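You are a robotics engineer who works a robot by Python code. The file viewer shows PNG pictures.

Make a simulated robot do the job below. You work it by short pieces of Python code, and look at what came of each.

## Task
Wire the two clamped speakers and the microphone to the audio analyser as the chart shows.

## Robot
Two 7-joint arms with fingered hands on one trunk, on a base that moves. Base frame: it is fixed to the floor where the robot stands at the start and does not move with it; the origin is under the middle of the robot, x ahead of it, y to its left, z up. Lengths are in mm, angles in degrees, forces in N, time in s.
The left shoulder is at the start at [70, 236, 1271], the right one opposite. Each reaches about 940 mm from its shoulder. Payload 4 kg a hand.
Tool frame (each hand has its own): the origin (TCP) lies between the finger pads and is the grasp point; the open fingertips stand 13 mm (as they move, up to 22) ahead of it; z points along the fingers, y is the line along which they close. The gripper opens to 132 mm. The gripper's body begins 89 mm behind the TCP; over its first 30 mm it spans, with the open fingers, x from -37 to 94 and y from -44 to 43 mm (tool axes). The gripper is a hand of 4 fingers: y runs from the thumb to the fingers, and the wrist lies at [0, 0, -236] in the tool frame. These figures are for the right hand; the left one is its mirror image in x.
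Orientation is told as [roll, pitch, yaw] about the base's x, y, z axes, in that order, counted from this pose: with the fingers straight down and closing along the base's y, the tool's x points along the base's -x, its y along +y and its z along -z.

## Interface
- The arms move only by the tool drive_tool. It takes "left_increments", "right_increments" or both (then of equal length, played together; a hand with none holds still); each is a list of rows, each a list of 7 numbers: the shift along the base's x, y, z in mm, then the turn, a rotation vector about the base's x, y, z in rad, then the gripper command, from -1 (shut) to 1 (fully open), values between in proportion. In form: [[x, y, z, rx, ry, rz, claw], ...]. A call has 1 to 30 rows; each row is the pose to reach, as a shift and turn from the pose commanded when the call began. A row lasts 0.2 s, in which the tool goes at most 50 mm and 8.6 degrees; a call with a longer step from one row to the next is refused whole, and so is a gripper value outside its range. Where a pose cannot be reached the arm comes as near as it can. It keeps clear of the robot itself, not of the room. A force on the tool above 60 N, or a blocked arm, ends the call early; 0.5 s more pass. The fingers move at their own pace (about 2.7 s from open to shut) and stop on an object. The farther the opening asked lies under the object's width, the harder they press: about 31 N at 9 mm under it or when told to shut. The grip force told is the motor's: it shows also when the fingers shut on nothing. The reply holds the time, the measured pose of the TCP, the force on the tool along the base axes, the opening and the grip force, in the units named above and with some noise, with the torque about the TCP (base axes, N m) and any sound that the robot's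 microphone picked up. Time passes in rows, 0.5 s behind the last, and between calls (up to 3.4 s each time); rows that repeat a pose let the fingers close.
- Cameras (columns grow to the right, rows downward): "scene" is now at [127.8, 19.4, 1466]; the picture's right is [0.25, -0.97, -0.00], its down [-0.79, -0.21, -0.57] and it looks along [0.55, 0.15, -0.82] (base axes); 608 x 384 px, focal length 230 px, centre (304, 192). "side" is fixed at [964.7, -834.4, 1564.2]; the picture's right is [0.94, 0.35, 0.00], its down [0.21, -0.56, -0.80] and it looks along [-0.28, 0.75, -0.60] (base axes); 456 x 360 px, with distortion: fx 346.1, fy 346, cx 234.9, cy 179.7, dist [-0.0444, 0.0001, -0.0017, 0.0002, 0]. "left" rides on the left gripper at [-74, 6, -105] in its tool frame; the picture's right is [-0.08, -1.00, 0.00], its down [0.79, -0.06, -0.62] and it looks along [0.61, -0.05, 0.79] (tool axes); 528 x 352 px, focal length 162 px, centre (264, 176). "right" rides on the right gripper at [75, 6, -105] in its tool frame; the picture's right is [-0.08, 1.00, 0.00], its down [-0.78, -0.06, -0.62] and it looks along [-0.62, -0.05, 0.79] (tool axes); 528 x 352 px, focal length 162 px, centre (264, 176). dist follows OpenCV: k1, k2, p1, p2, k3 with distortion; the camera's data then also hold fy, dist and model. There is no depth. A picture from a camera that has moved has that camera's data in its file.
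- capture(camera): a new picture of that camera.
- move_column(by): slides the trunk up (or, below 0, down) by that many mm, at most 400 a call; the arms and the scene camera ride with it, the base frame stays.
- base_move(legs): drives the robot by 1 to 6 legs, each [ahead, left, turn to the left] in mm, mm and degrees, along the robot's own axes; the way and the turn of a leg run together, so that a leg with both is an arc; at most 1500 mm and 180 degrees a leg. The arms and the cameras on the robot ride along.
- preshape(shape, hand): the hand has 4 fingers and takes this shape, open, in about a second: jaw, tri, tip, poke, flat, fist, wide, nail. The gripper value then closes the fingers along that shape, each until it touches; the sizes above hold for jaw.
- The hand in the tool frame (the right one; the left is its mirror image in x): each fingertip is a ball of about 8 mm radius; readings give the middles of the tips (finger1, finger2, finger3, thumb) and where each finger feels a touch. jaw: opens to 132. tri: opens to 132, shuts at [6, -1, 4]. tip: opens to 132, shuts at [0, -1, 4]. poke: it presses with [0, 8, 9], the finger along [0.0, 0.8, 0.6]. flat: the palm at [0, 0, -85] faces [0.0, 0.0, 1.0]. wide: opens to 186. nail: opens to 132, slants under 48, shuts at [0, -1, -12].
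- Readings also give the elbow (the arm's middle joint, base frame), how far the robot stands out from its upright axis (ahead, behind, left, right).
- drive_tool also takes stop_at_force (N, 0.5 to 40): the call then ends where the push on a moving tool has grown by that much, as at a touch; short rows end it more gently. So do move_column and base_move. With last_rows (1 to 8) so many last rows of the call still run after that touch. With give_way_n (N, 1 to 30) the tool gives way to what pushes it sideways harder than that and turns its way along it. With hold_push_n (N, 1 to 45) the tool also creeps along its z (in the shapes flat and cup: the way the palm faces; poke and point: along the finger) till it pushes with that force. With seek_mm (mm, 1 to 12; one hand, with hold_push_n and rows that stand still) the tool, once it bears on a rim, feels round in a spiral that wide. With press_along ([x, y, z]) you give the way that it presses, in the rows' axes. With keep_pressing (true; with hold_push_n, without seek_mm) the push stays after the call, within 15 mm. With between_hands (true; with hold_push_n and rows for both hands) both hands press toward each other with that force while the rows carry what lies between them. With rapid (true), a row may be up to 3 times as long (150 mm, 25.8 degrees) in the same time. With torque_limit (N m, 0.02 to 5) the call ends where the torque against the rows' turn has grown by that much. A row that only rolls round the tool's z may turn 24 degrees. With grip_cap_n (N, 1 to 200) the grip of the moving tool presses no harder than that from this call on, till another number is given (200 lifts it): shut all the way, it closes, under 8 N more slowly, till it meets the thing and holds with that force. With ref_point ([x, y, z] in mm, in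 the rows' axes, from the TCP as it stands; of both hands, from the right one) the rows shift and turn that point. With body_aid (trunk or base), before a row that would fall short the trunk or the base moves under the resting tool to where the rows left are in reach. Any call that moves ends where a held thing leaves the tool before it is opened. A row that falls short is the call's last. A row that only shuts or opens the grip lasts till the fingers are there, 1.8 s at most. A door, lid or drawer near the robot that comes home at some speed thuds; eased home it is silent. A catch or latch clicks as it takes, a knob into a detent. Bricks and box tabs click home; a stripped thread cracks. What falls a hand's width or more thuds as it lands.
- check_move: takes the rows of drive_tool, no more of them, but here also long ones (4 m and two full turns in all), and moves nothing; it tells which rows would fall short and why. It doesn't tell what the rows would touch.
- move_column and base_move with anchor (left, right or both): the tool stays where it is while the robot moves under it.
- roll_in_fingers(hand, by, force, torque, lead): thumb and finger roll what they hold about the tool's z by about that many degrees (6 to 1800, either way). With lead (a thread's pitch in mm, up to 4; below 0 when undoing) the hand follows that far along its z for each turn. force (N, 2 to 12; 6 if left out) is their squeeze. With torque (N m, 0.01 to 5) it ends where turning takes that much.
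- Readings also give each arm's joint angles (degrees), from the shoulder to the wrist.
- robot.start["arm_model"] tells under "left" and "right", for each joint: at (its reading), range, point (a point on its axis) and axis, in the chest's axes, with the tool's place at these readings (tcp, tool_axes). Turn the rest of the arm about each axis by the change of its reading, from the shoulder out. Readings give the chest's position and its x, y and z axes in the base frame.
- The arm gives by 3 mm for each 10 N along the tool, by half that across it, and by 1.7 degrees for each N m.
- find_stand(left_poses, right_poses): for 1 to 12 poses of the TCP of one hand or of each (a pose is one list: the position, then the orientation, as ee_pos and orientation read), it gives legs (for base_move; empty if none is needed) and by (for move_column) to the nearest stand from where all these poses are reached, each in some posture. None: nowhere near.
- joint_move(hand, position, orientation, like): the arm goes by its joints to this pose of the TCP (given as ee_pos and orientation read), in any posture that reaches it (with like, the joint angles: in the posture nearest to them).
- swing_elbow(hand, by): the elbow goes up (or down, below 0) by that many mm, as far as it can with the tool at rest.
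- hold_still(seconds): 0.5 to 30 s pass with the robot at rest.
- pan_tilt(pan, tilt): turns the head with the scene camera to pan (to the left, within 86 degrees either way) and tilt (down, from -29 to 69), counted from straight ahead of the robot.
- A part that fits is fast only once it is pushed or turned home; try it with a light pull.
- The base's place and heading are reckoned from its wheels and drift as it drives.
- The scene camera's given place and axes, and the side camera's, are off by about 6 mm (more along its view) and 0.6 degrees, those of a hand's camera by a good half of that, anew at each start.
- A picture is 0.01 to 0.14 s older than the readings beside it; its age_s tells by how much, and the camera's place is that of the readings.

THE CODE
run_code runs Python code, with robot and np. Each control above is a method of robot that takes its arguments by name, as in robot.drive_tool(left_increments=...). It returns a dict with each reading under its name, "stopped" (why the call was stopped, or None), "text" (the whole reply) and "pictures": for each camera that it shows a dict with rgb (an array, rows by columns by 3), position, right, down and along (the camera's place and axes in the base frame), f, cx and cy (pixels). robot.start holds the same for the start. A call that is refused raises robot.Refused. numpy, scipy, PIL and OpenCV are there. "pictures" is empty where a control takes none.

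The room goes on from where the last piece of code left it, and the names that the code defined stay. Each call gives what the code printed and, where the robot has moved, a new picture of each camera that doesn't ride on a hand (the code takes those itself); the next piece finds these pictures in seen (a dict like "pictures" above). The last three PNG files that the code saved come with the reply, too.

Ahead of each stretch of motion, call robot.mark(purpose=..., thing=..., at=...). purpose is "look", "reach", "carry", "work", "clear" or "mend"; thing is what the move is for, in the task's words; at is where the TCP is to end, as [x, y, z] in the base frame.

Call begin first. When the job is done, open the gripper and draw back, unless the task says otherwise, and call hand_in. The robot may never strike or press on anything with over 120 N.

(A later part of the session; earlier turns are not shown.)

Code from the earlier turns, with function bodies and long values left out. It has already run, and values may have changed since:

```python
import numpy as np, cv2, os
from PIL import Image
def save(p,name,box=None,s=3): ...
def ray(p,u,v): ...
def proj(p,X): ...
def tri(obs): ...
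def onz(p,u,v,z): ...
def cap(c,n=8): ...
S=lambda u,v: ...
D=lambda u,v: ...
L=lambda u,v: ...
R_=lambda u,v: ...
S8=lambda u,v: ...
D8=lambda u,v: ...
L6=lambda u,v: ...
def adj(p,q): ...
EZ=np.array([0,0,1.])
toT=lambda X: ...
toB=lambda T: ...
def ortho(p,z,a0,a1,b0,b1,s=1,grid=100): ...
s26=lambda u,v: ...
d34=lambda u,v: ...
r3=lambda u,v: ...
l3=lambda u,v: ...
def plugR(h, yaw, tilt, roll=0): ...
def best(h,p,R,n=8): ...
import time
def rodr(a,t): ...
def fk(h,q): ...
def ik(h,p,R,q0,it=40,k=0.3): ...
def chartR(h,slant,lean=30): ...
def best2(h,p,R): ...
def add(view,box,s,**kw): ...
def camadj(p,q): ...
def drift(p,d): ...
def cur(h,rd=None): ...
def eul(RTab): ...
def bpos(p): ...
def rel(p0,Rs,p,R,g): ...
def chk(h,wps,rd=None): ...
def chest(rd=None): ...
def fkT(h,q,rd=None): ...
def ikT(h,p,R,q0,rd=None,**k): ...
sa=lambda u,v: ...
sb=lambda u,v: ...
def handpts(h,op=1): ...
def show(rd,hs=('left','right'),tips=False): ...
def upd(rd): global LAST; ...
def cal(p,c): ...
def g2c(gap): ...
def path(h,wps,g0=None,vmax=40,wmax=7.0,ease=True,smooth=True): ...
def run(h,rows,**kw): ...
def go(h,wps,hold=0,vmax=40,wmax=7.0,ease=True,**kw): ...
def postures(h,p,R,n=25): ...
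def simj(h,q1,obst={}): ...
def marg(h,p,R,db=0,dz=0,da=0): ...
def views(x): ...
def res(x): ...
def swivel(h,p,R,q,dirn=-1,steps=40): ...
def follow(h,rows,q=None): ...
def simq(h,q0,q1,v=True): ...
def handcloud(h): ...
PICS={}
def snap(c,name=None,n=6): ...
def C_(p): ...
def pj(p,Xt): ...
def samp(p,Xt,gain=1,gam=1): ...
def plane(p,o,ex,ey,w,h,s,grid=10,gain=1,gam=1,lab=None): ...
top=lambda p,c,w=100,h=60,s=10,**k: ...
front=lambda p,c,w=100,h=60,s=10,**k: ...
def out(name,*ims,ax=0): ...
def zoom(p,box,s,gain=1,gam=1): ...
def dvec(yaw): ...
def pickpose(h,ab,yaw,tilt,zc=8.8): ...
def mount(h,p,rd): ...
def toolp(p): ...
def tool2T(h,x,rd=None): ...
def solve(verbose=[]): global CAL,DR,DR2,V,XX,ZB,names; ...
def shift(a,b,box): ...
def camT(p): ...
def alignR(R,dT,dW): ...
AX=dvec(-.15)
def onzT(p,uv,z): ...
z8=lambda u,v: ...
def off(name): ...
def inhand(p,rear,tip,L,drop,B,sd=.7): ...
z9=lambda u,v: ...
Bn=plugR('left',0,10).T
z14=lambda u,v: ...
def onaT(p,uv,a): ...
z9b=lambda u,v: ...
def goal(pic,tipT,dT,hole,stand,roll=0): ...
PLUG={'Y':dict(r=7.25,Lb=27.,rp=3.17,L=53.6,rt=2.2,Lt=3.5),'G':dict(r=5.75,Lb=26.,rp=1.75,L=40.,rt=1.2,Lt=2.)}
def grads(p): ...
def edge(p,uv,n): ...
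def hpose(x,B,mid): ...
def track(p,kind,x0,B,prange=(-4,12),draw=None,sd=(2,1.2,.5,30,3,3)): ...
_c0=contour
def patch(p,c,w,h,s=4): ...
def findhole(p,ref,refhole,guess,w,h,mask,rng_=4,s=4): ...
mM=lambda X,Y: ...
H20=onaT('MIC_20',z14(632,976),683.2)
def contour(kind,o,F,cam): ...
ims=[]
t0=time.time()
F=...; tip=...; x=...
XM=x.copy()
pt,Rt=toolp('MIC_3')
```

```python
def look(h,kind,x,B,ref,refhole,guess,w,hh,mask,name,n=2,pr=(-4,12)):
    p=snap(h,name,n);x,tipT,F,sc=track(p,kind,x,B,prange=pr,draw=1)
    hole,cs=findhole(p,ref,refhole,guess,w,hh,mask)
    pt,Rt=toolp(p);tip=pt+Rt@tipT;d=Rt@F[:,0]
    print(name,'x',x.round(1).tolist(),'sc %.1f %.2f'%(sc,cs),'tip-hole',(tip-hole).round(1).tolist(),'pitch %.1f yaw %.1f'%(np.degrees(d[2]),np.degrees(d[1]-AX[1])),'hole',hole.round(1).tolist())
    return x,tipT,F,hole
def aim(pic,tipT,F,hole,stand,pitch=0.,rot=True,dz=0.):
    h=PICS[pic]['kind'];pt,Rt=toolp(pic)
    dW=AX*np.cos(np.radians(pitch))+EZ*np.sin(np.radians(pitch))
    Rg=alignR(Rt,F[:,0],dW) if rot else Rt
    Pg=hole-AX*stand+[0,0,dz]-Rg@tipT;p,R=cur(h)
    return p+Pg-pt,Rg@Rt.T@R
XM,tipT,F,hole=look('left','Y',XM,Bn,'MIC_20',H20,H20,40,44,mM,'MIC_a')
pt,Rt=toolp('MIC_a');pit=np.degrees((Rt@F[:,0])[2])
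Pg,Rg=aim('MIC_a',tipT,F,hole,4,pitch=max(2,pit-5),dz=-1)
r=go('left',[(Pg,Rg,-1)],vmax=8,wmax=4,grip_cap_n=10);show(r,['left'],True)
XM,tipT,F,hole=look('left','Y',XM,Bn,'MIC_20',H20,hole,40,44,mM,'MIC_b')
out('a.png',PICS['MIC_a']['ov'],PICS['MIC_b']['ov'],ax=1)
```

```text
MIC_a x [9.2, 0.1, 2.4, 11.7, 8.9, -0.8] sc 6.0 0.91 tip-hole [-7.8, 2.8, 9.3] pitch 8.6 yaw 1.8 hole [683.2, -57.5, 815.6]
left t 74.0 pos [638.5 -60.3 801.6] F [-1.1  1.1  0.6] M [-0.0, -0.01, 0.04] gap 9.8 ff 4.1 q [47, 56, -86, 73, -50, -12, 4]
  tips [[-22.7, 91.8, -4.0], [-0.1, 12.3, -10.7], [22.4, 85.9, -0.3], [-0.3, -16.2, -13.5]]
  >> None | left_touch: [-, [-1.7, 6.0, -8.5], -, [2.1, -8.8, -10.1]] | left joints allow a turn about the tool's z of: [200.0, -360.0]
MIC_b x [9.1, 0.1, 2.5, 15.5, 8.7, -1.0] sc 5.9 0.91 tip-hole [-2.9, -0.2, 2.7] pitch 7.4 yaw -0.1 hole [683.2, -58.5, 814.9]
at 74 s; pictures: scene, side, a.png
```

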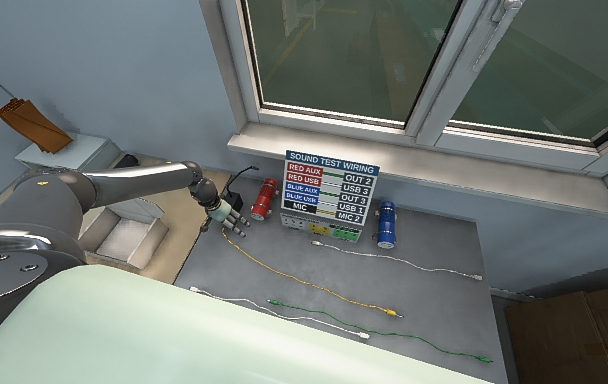

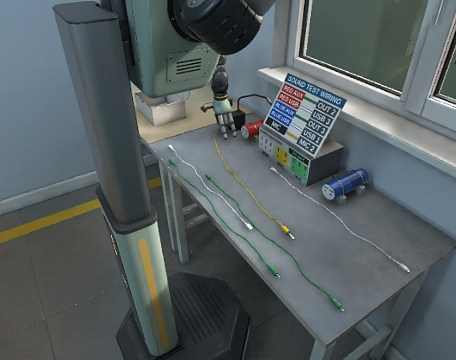

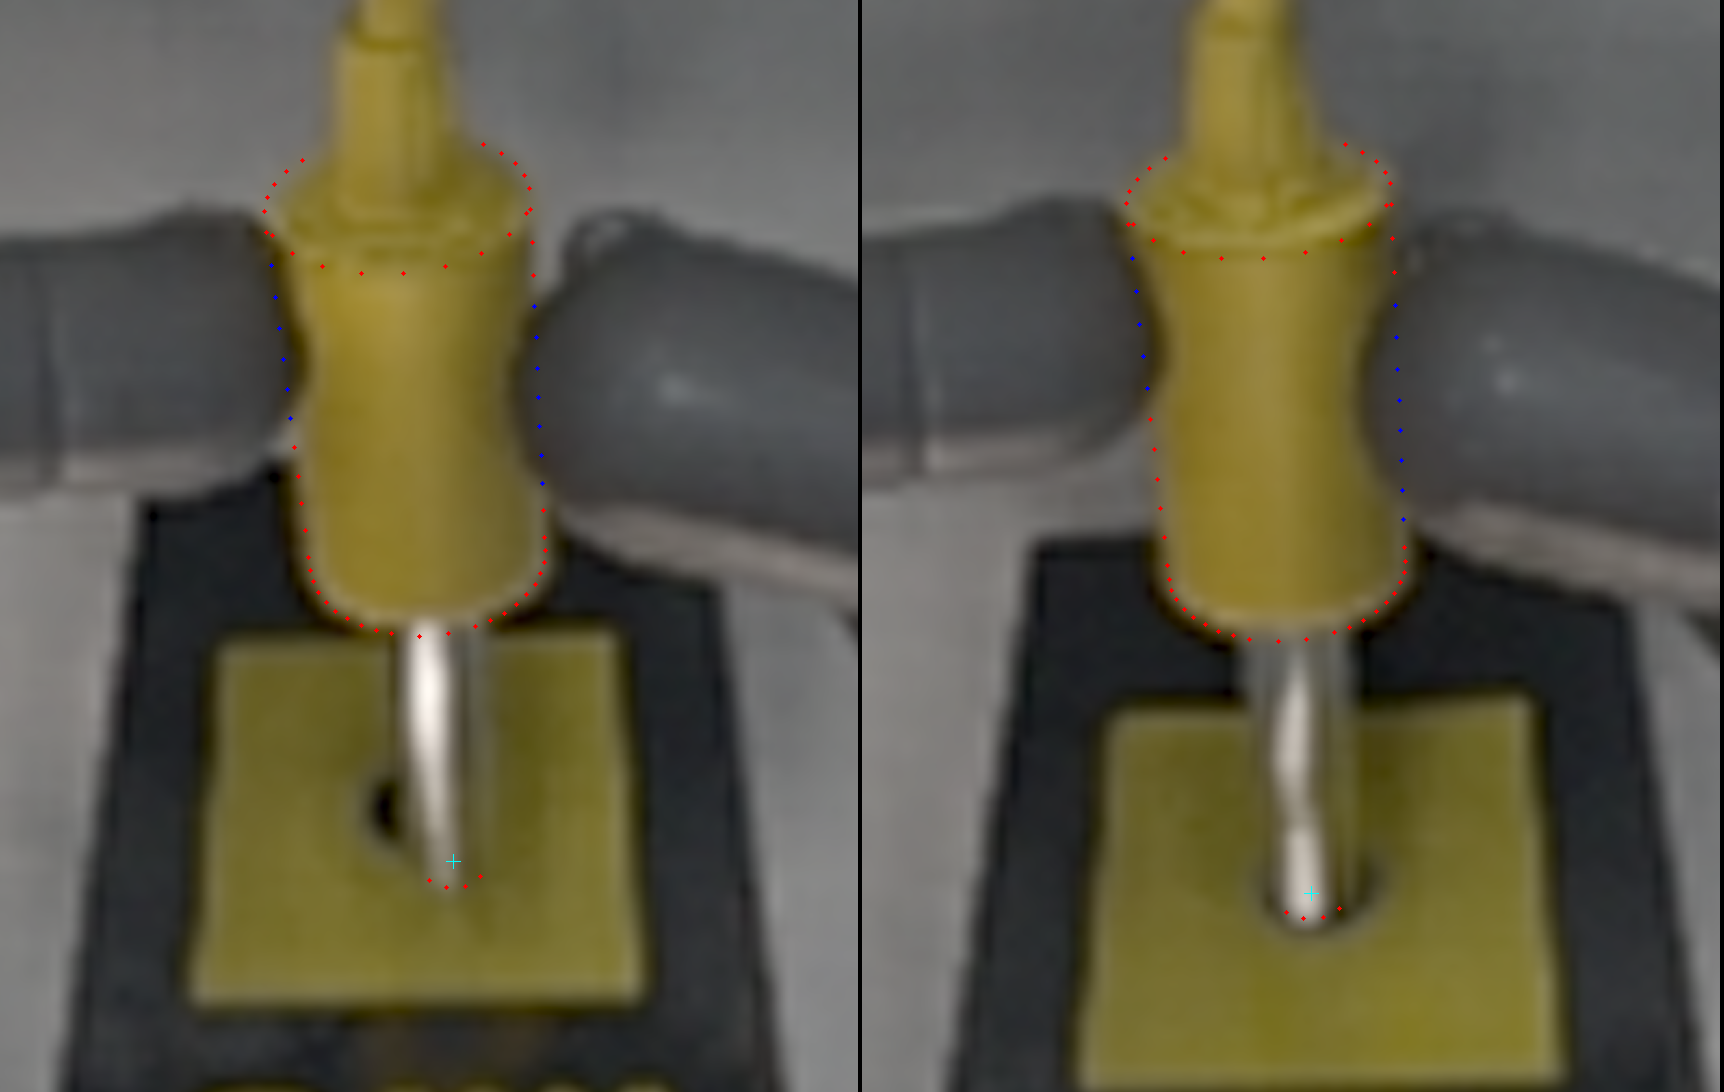

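```python
XM,tipT,F,hole=look('left','Y',XM,Bn,'MIC_20',H20,hole,40,44,mM,'MIC_c')
P1_,R1=aim('MIC_c',tipT,F,hole,2,rot=False,dz=-.4)
robot.mark(purpose='work',thing='yellow plug into the microphone socket',at=bpos(P1_+AX*30+[0,0,6]))
r=go('left',[(P1_,R1,-1),(P1_+AX*7,R1,-1)],vmax=2,ease=False,stop_at_force=3);show(r,['left'],True)
XM,tipT,F,hole=look('left','Y',XM,Bn,'MIC_20',H20,hole,40,44,mM,'MIC_d')
out('a.png',PICS['MIC_c']['ov'],PICS['MIC_d']['ov'],ax=1)
```

```text
MIC_c x [9.1, 0.0, 2.6, 15.4, 8.7, -1.1] sc 5.8 0.92 tip-hole [-2.8, -0.3, 2.7] pitch 7.4 yaw -0.2 hole [683.2, -58.5, 814.9]
left t 75.7 pos [642.3 -59.4 798.9] F [-1.9  0.5 -0.9] M [-0.03, -0.01, 0.08] gap 8.9 ff 8.7 q [47, 55, -86, 72, -50, -12, 3]
  tips [[-23.4, 86.2, 1.4], [-0.5, 11.0, -10.7], [22.5, 77.7, 3.1], [-0.2, -15.0, -13.0]]
  >> stopped in row 6 (left hand): the force on the tool changed by as much as was asked; the commanded pose now lies on the row's line, as far along as the tool got | left_touch: [-, [-2.1, 6.0, -5.2], -, [1.8, -9.4, -11.7]] | left joints allow a turn about the tool's z of: [200.0, -360.0] | stopped in row 6 (left hand): the force on the tool changed by as much as was asked; the commanded pose now lies on the row's line, as far along as the tool got
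MIC_d x [9.4, 0.2, 2.7, 21.4, 8.5, -0.6] sc 6.0 0.90 tip-hole [-1.3, -0.1, 4.0] pitch 13.3 yaw -0.2 hole [683.2, -57.8, 814.3]
at 76 s; pictures: scene, side, a.png
```

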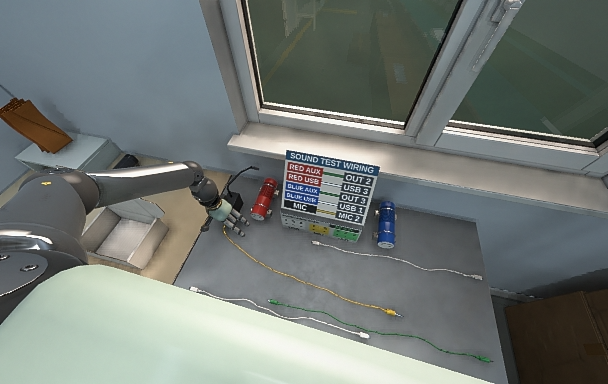

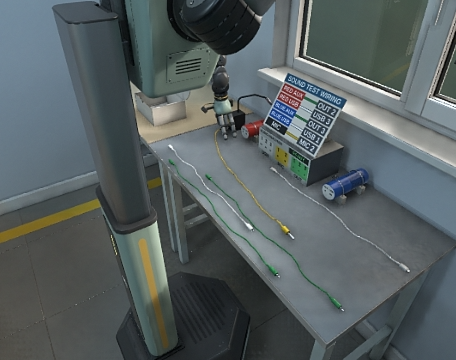

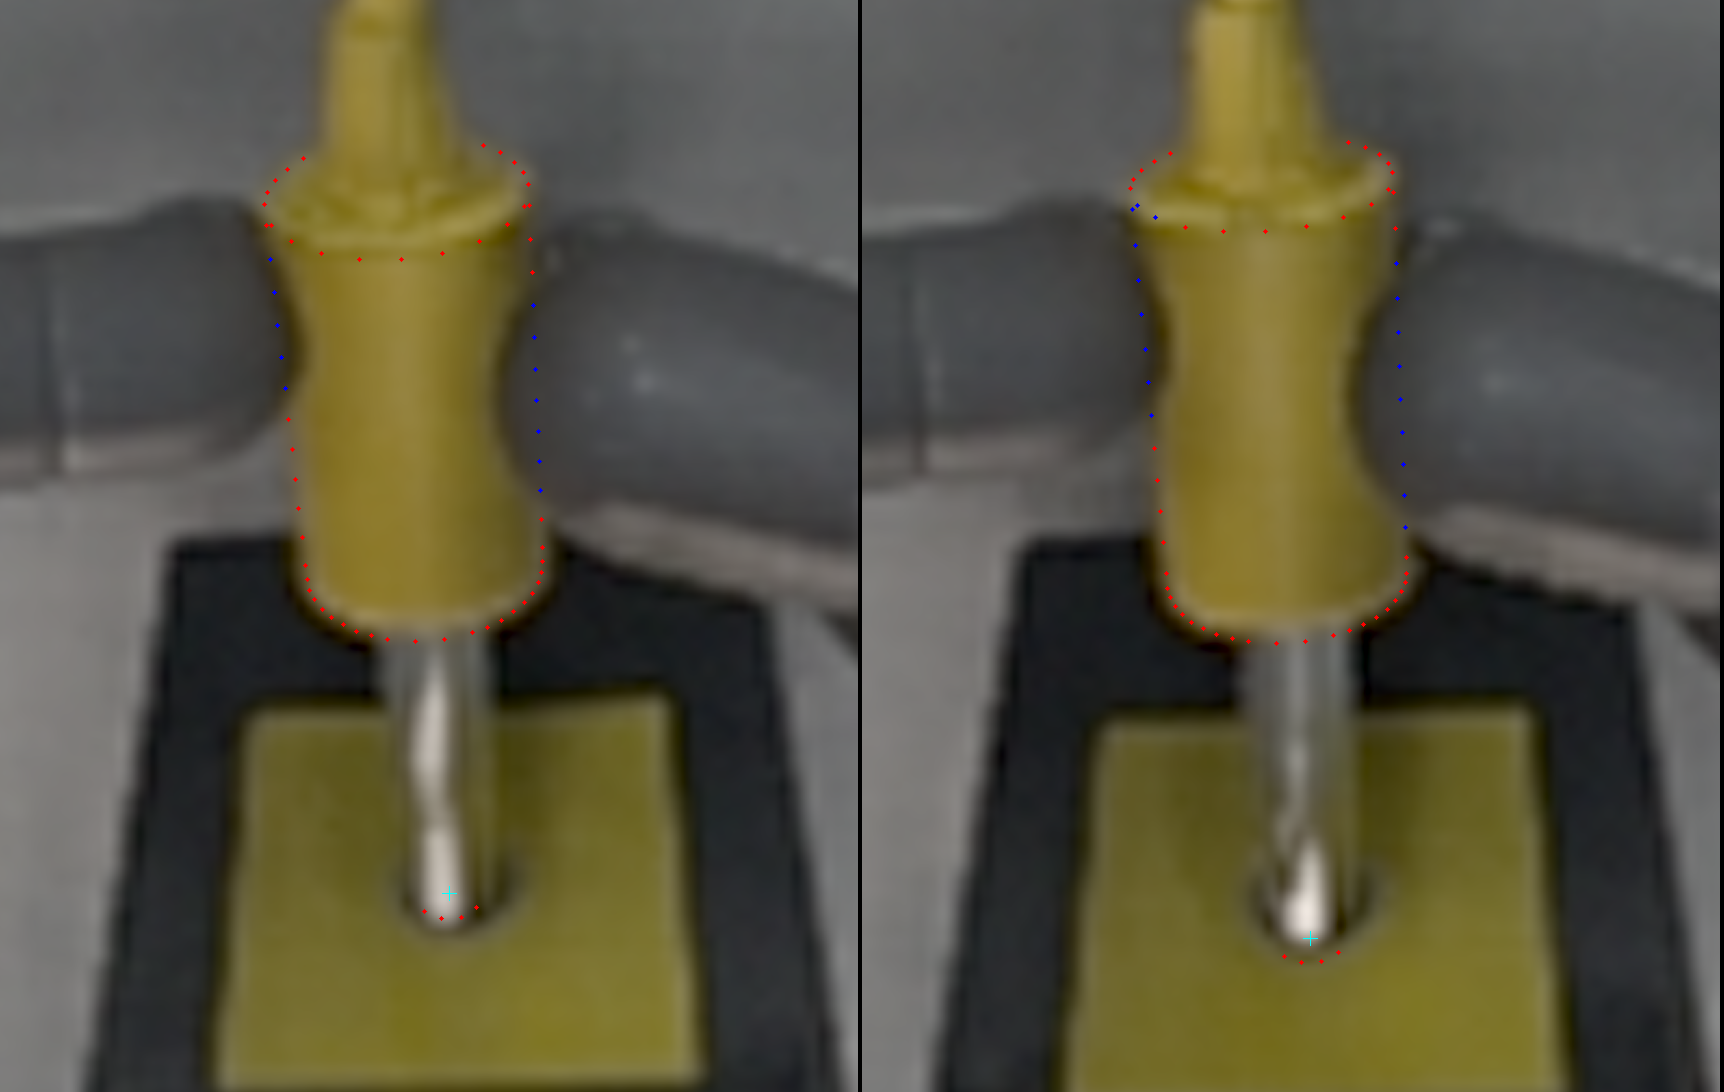

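```python
p=snap('left','MIC_e',10)
out('a.png',zoom(p,(252,195,282,232),26,gam=.6),front(C_(p),(683.2,-57.8,812),30,37,26,gam=.6,grid=2),ax=1)
save(snap('side',None,10),'c.png',(205,95,255,145),18)
```

```text
at 76 s; pictures: a.png, c.png
```

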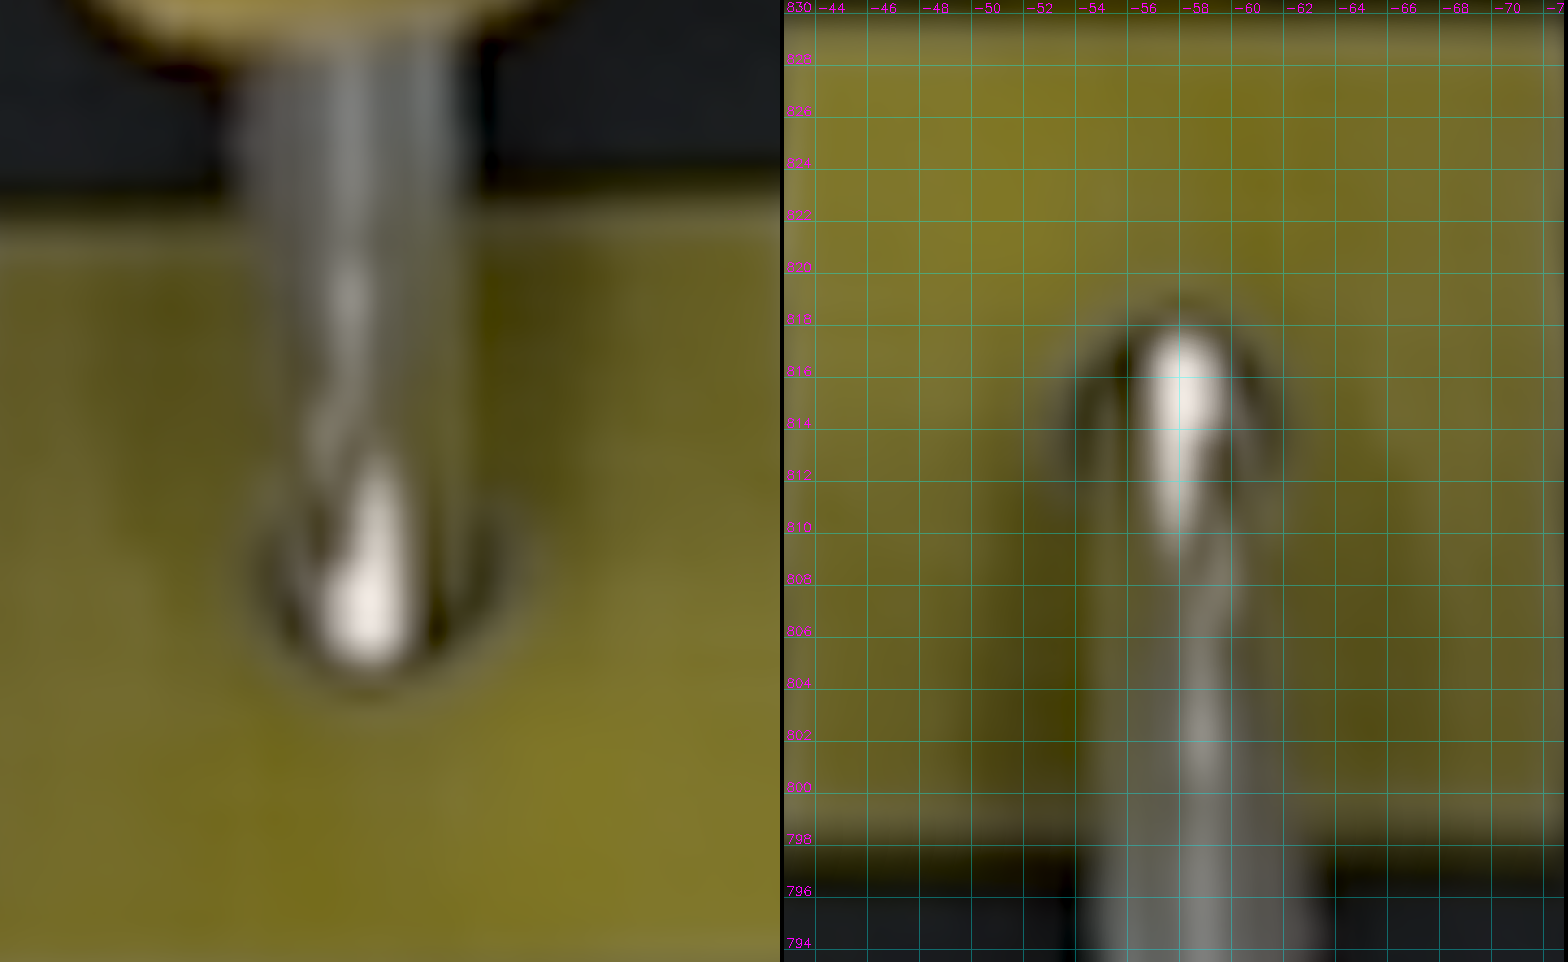

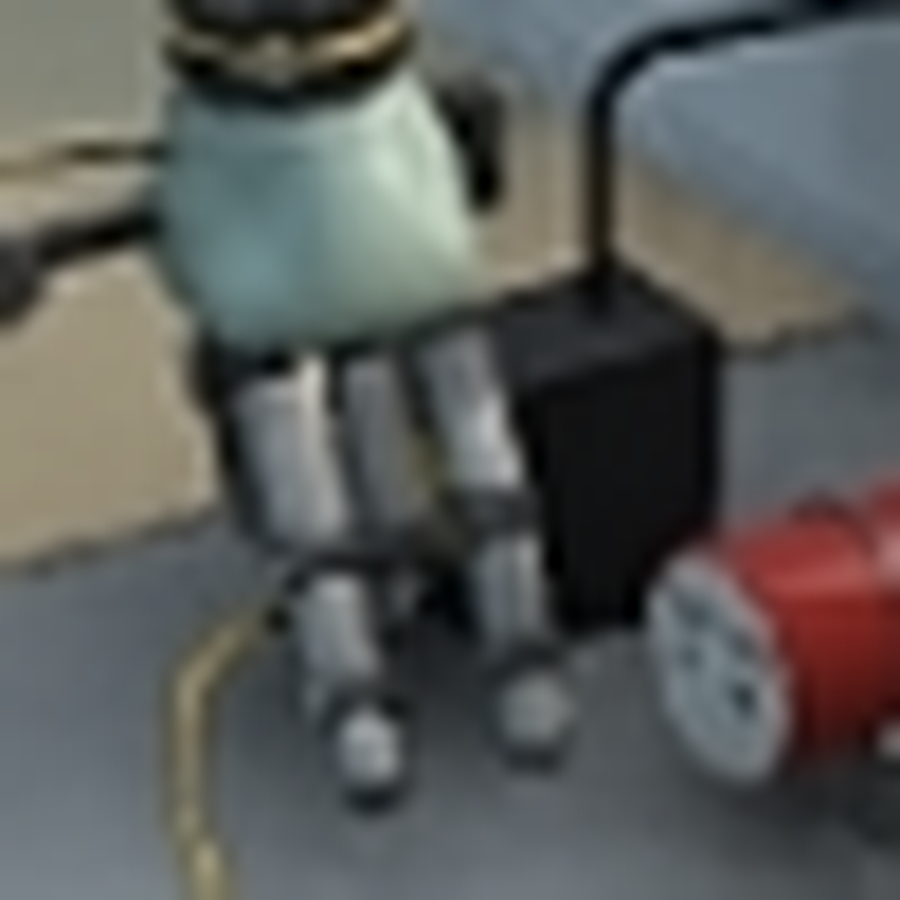

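```python
p,R=cur('left')
r=go('left',[(p+AX*1.5+[0,0,4],R,-1),(p+AX*6+[0,0,7],R,-1),(p+AX*14+[0,0,7.5],R,-1)],vmax=3,ease=False,stop_at_force=6);show(r,['left'],True)
XM,tipT,F,hole=look('left','Y',XM,Bn,'MIC_20',H20,hole,40,44,mM,'MIC_f',pr=(-16,3))
out('a.png',PICS['MIC_f']['ov'])
```

```text
left t 77.4 pos [647.1 -60.4 805.3] F [-1.6  1.8  0.9] M [-0.03, -0.02, 0.07] gap 8.8 ff 10.1 q [48, 55, -85, 72, -51, -12, 4]
  tips [[-23.4, 86.2, 1.4], [-0.5, 11.0, -10.7], [23.2, 77.7, 4.1], [-0.2, -15.0, -13.0]]
  >> stopped in row 6 (left hand): the force on the tool changed by as much as was asked; the commanded pose now lies on the row's line, as far along as the tool got | left_touch: [-, [-2.5, 5.2, -7.2], -, [1.9, -8.9, -9.0]] | left joints allow a turn about the tool's z of: [200.0, -360.0] | stopped in row 6 (left hand): the force on the tool changed by as much as was asked; the commanded pose now lies on the row's line, as far along as the tool got
MIC_f x [11.5, 0.5, 2.8, 6.0, 7.1, -0.7] sc 5.3 0.91 tip-hole [2.8, -0.7, -1.7] pitch -2.2 yaw -1.5 hole [683.2, -58.3, 815.5]
at 77 s; pictures: scene, side, a.png
```

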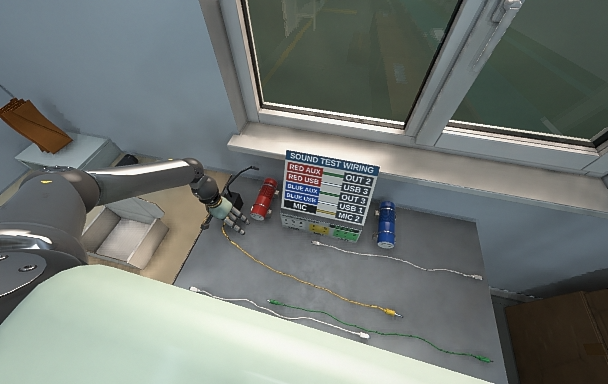

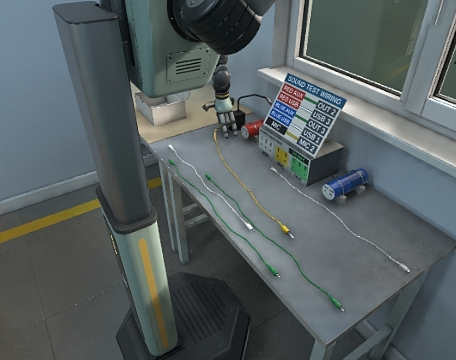

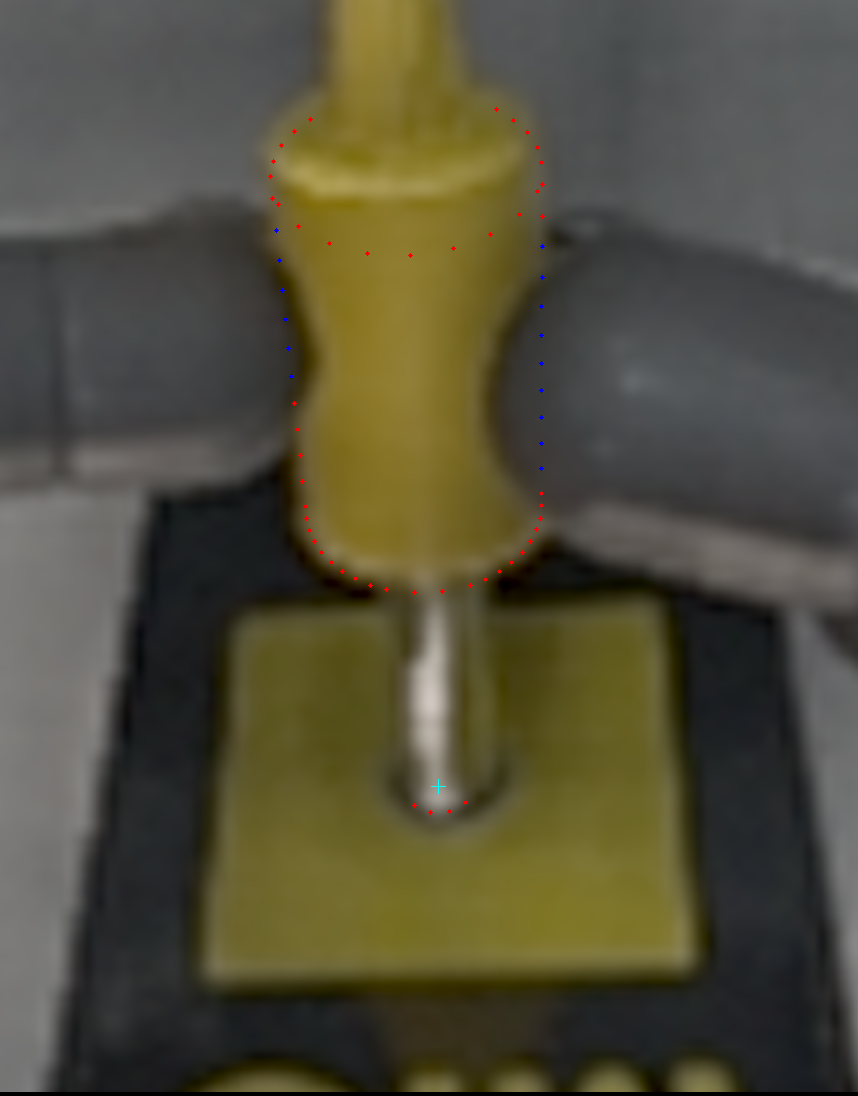

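```python
p=snap('left','MIC_f',8)
for x0 in [[12,.3,3,14,8,0],[10,.3,5.5,14,8,0],[12,.3,5,10,8,0]]:
    x,tipT,F,sc=track('MIC_f','Y',x0,Bn,prange=(-3,5),draw=1,sd=(2,1.2,.3,30,3,3));pt,Rt=toolp('MIC_f');tip=pt+Rt@tipT;d=Rt@F[:,0]
    print(x.round(1),round(sc,2),tip-hole,'at face',tip-hole-d*(tip-hole)[0]/d[0],np.degrees(d))
out('a.png',PICS['MIC_f']['ov'])
```

```text
[12.4  0.4  3.  14.3  7.9  0.1] 5.74 [ 1.7 -0.2  4.1] at face [ 0.  -0.2  3.9] [57.  -0.9  6.1]
[10.1  0.2  5.5 16.7  8.3  0.1] 5.73 [ 3.4 -0.1  3.7] at face [ 0.  -0.1  3.2] [56.7 -0.5  8.4]
[10.5  0.2  5.  15.8  8.3  0.3] 5.72 [ 3.1 -0.1  3.5] at face [ 0.  -0.1  3. ] [56.8 -0.5  7.5]
at 77 s; pictures: a.png
```

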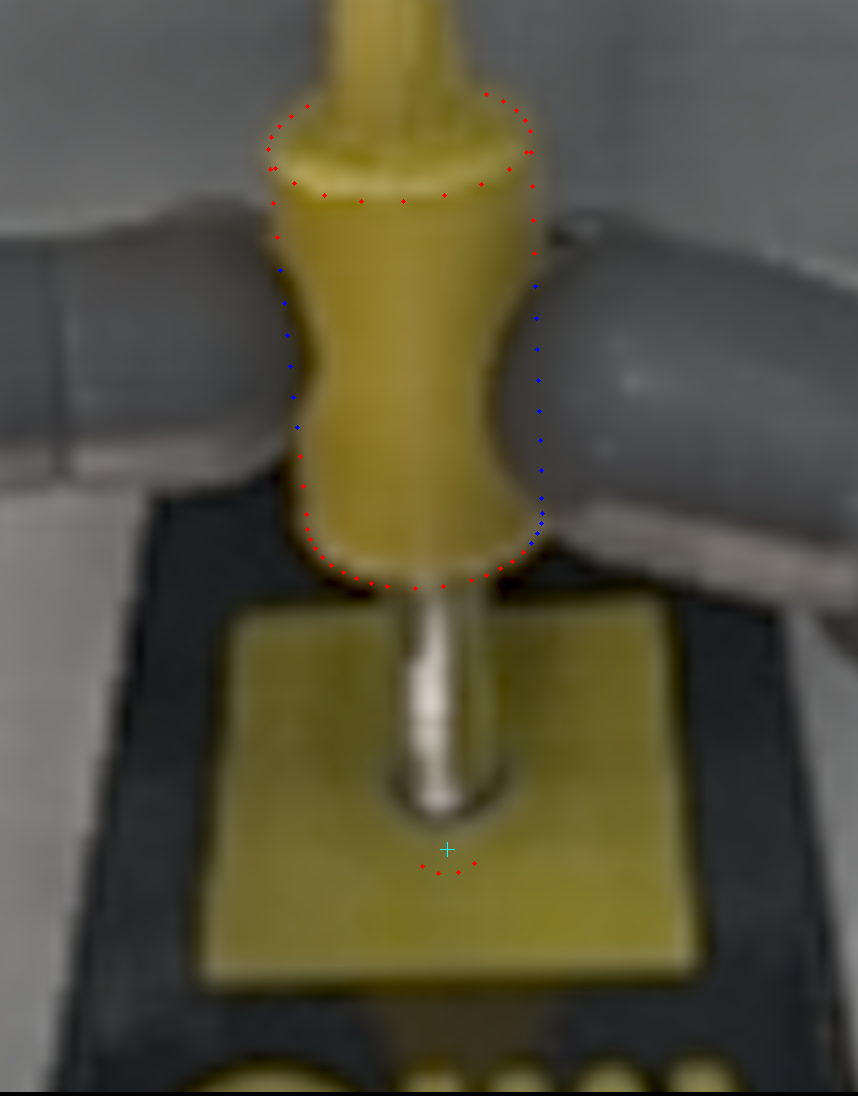

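```python
XM=x.copy()
p,R=cur('left')
r=go('left',[(p+[0,.6,4],R,-1),(p+AX*3+[0,.6,4.8],R,-1),(p+AX*16+[0,.6,4.8],R,-1)],vmax=3,ease=False,stop_at_force=8);show(r,['left'],True)
XM,tipT,F,hole=look('left','Y',XM,Bn,'MIC_20',H20,hole,40,44,mM,'MIC_g',pr=(-10,2))
out('a.png',PICS['MIC_g']['ov'])
```

```text
left t 79.5 pos [656.1 -59.3 810.6] F [-3.2  0.6  0.6] M [-0.01, -0.02, 0.05] gap 8.8 ff 10.4 q [49, 54, -85, 70, -52, -11, 3]
  tips [[-23.6, 85.6, 0.4], [-0.5, 11.0, -10.7], [23.2, 77.7, 4.1], [0.2, -15.9, -13.4]]
  >> stopped in row 7 (left hand): the force on the tool changed by as much as was asked; the commanded pose now lies on the row's line, as far along as the tool got | left_touch: [-, [-1.6, 6.0, -7.4], -, [3.6, -9.3, -5.9]] | left joints allow a turn about the tool's z of: [200.0, -360.0] | stopped in row 7 (left hand): the force on the tool changed by as much as was asked; the commanded pose now lies on the row's line, as far along as the tool got
MIC_g x [11.9, 0.2, 5.3, 11.9, 8.7, 0.6] sc 3.8 0.85 tip-hole [12.6, 0.6, 5.0] pitch 3.6 yaw -0.4 hole [683.2, -58.2, 814.5]
at 80 s; pictures: scene, side, a.png
```

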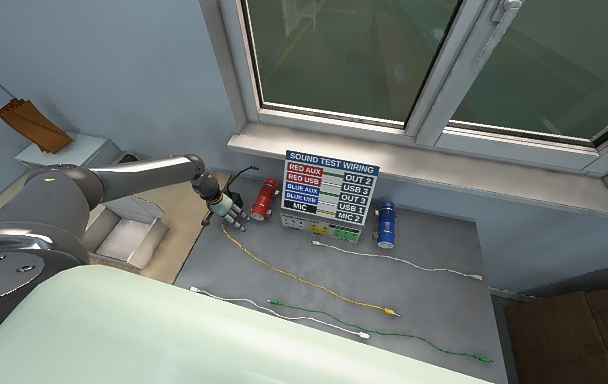

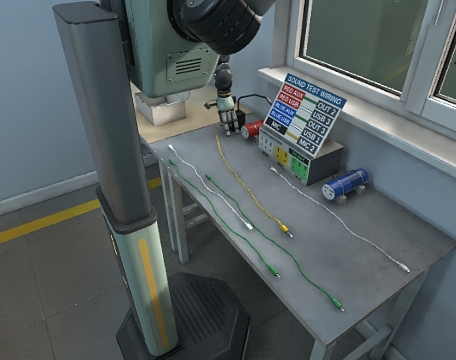

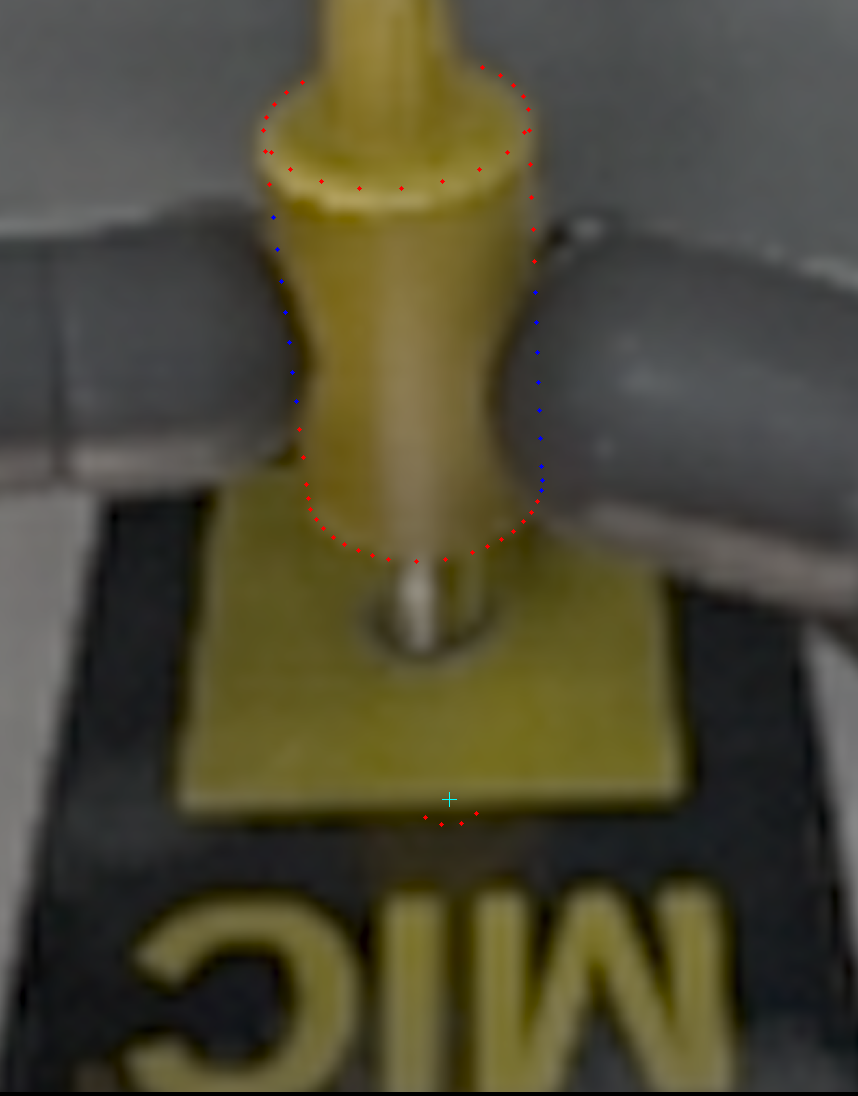

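```python
p,R=cur('left')
q=p+[-5,0,-6.5]
r=run('left',[(p,R,g2c(20)),(p+[-2.5,0,-3],R,g2c(20)),(q,R,g2c(20)),(q,R,g2c(20))],grip_cap_n=200);show(r,['left'],True)
pp=snap('left','MIC_h',3)
p,R=cur('left')
r=run('left',[(p,R,-1)]);show(r,['left'],True)
pp2=snap('left','MIC_i',3)
out('a.png',zoom(pp,(232,148,298,232),12,gam=.6),zoom(pp2,(232,148,298,232),12,gam=.6),ax=1)
```

```text
left t 81.6 pos [652.4 -62.2 803.8] F [ 0.1 -0.  -0.2] M [-0.02, -0.01, -0.02] gap 20.5 ff 0.1 q [48, 54, -85, 70, -51, -11, 2]
  tips [[-22.8, 97.5, -8.2], [-0.5, 18.3, -10.5], [23.0, 102.0, -12.0], [0.5, -21.0, -13.0]]
  >> None | left joints allow a turn about the tool's z of: [200.0, -360.0]
left t 83.1 pos [652.8 -59.7 803.6] F [ 1.2  1.6 -0.8] M [-0.04, 0.01, 0.12] gap 8.5 ff 31.0 q [48, 54, -85, 70, -51, -11, 2]
  tips [[-23.2, 89.8, -1.9], [-0.8, 10.3, -12.2], [22.9, 91.4, -2.4], [0.0, -14.8, -14.2]]
  >> None | left_mean force: [-0.61, 0.4, 0.17] | left_touch: [-, [-0.5, 6.3, -13.5], -, [1.1, -9.5, -14.0]] | right_mean force: [0.1, -0.07, -0.06] | left joints allow a turn about the tool's z of: [200.0, -360.0]
at 83 s; pictures: scene, side, a.png
```

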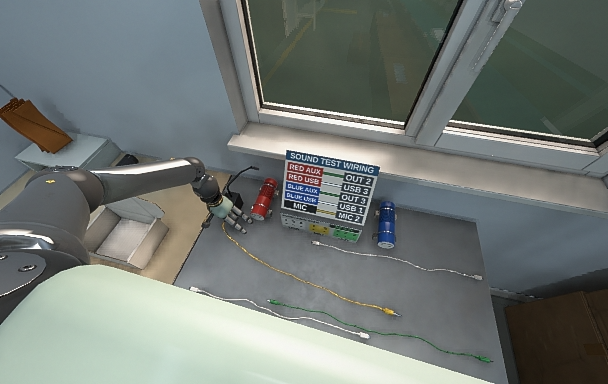

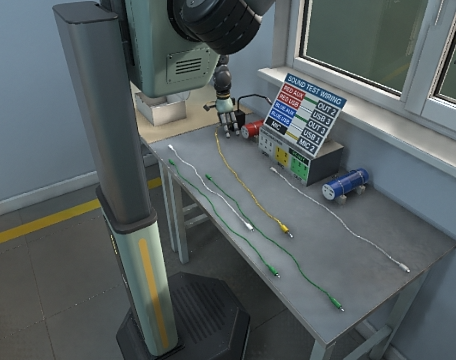

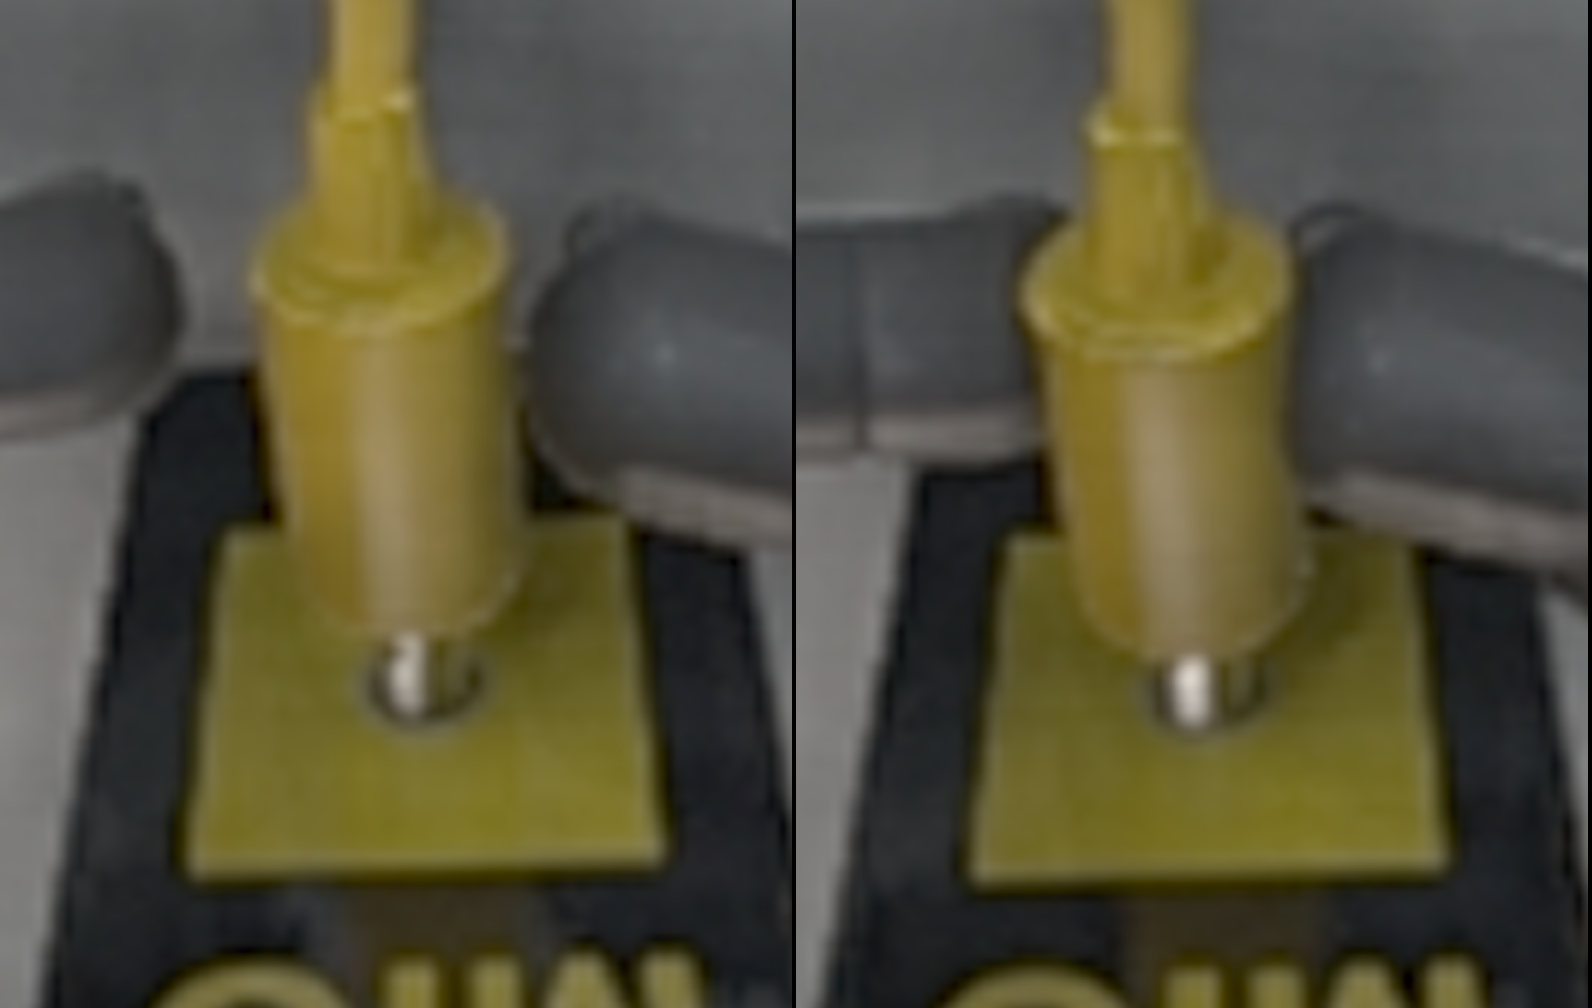

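```python
p,R=cur('left')
r=go('left',[(p+AX*22+[0,.5,0],R,-1)],vmax=2.5,ease=False,stop_at_force=22);show(r,['left'],True)
pp=snap('left','MIC_j',3)
out('a.png',zoom(pp,(222,148,308,232),12,gam=.6))
```

```text
left t 85.2 pos [665.8 -58.7 801.9] F [-15.1   0.5   0.1] M [0.01, -0.21, 0.12] gap 8.3 ff 30.5 q [49, 51, -85, 64, -53, -10, 1]
  tips [[-23.0, 87.2, 0.0], [-0.8, 10.3, -12.2], [23.6, 78.7, 3.5], [0.5, -14.1, -14.7]]
  >> None | left_touch: [-, [-0.5, 6.7, -14.5], -, [0.8, -7.8, -15.7]] | left joints allow a turn about the tool's z of: [200.0, -360.0] | heard: snap
at 85 s; pictures: scene, side, a.png
```

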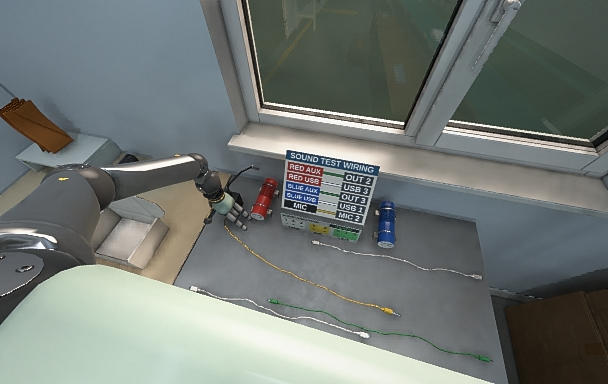

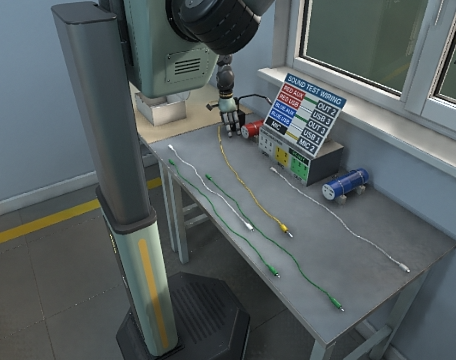

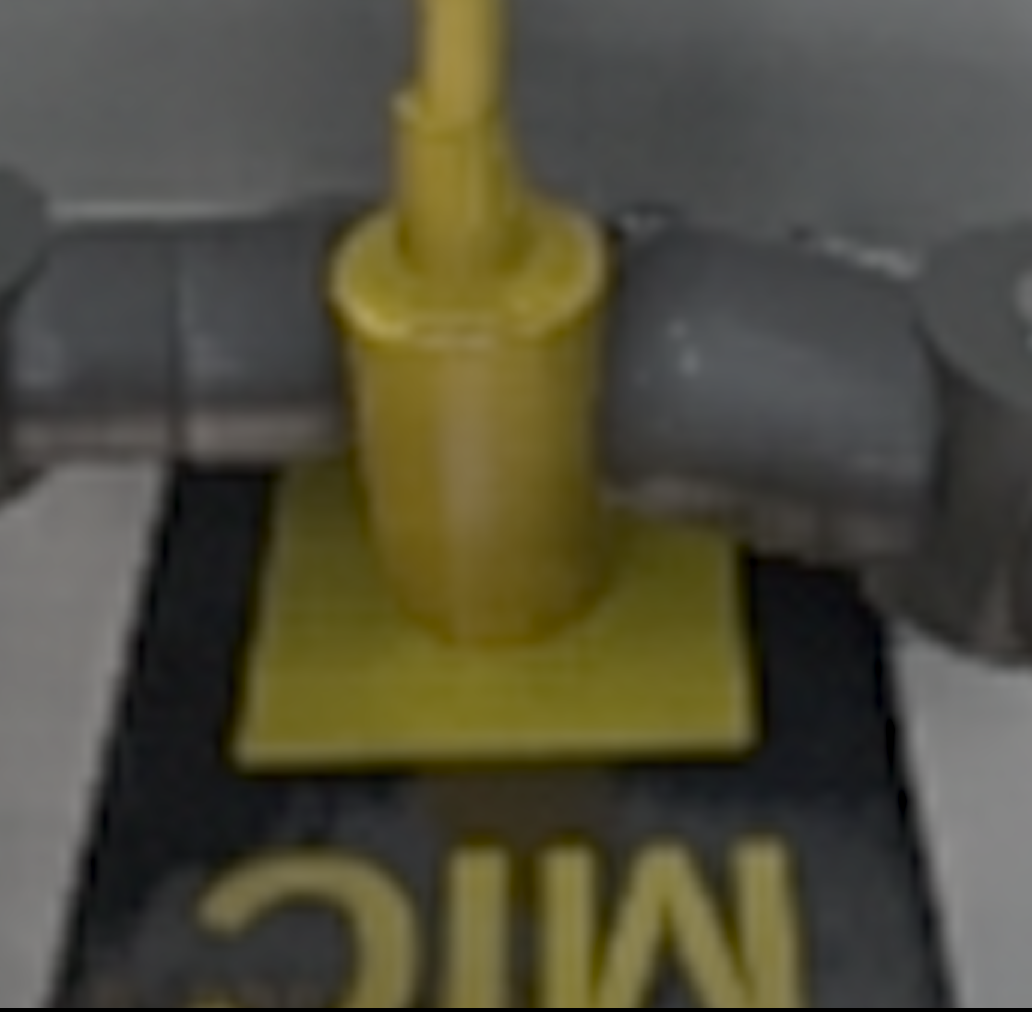

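```python
p,R=cur('left')
r=go('left',[(p-AX*12,R,-1)],vmax=4,ease=False,hold=2);show(r,['left'])
pp=snap('left','MIC_k',3)
out('a.png',zoom(pp,(222,148,308,232),10,gam=.6))
```

```text
left t 86.5 pos [664.9 -58.  802.7] F [2.7 3.2 0.2] M [-0.02, 0.08, 0.1] gap 7.7 ff 30.8 q [48, 52, -85, 67, -52, -10, 1]
  >> None | left_mean force: [-0.63, 3.67, 0.21] | left_touch: [-, [-0.9, 6.4, -13.3], -, [1.0, -9.2, -13.8]] | right_mean force: [-0.19, -0.03, -0.05] | left joints allow a turn about the tool's z of: [200.0, -360.0]
at 87 s; pictures: scene, side, a.png
```

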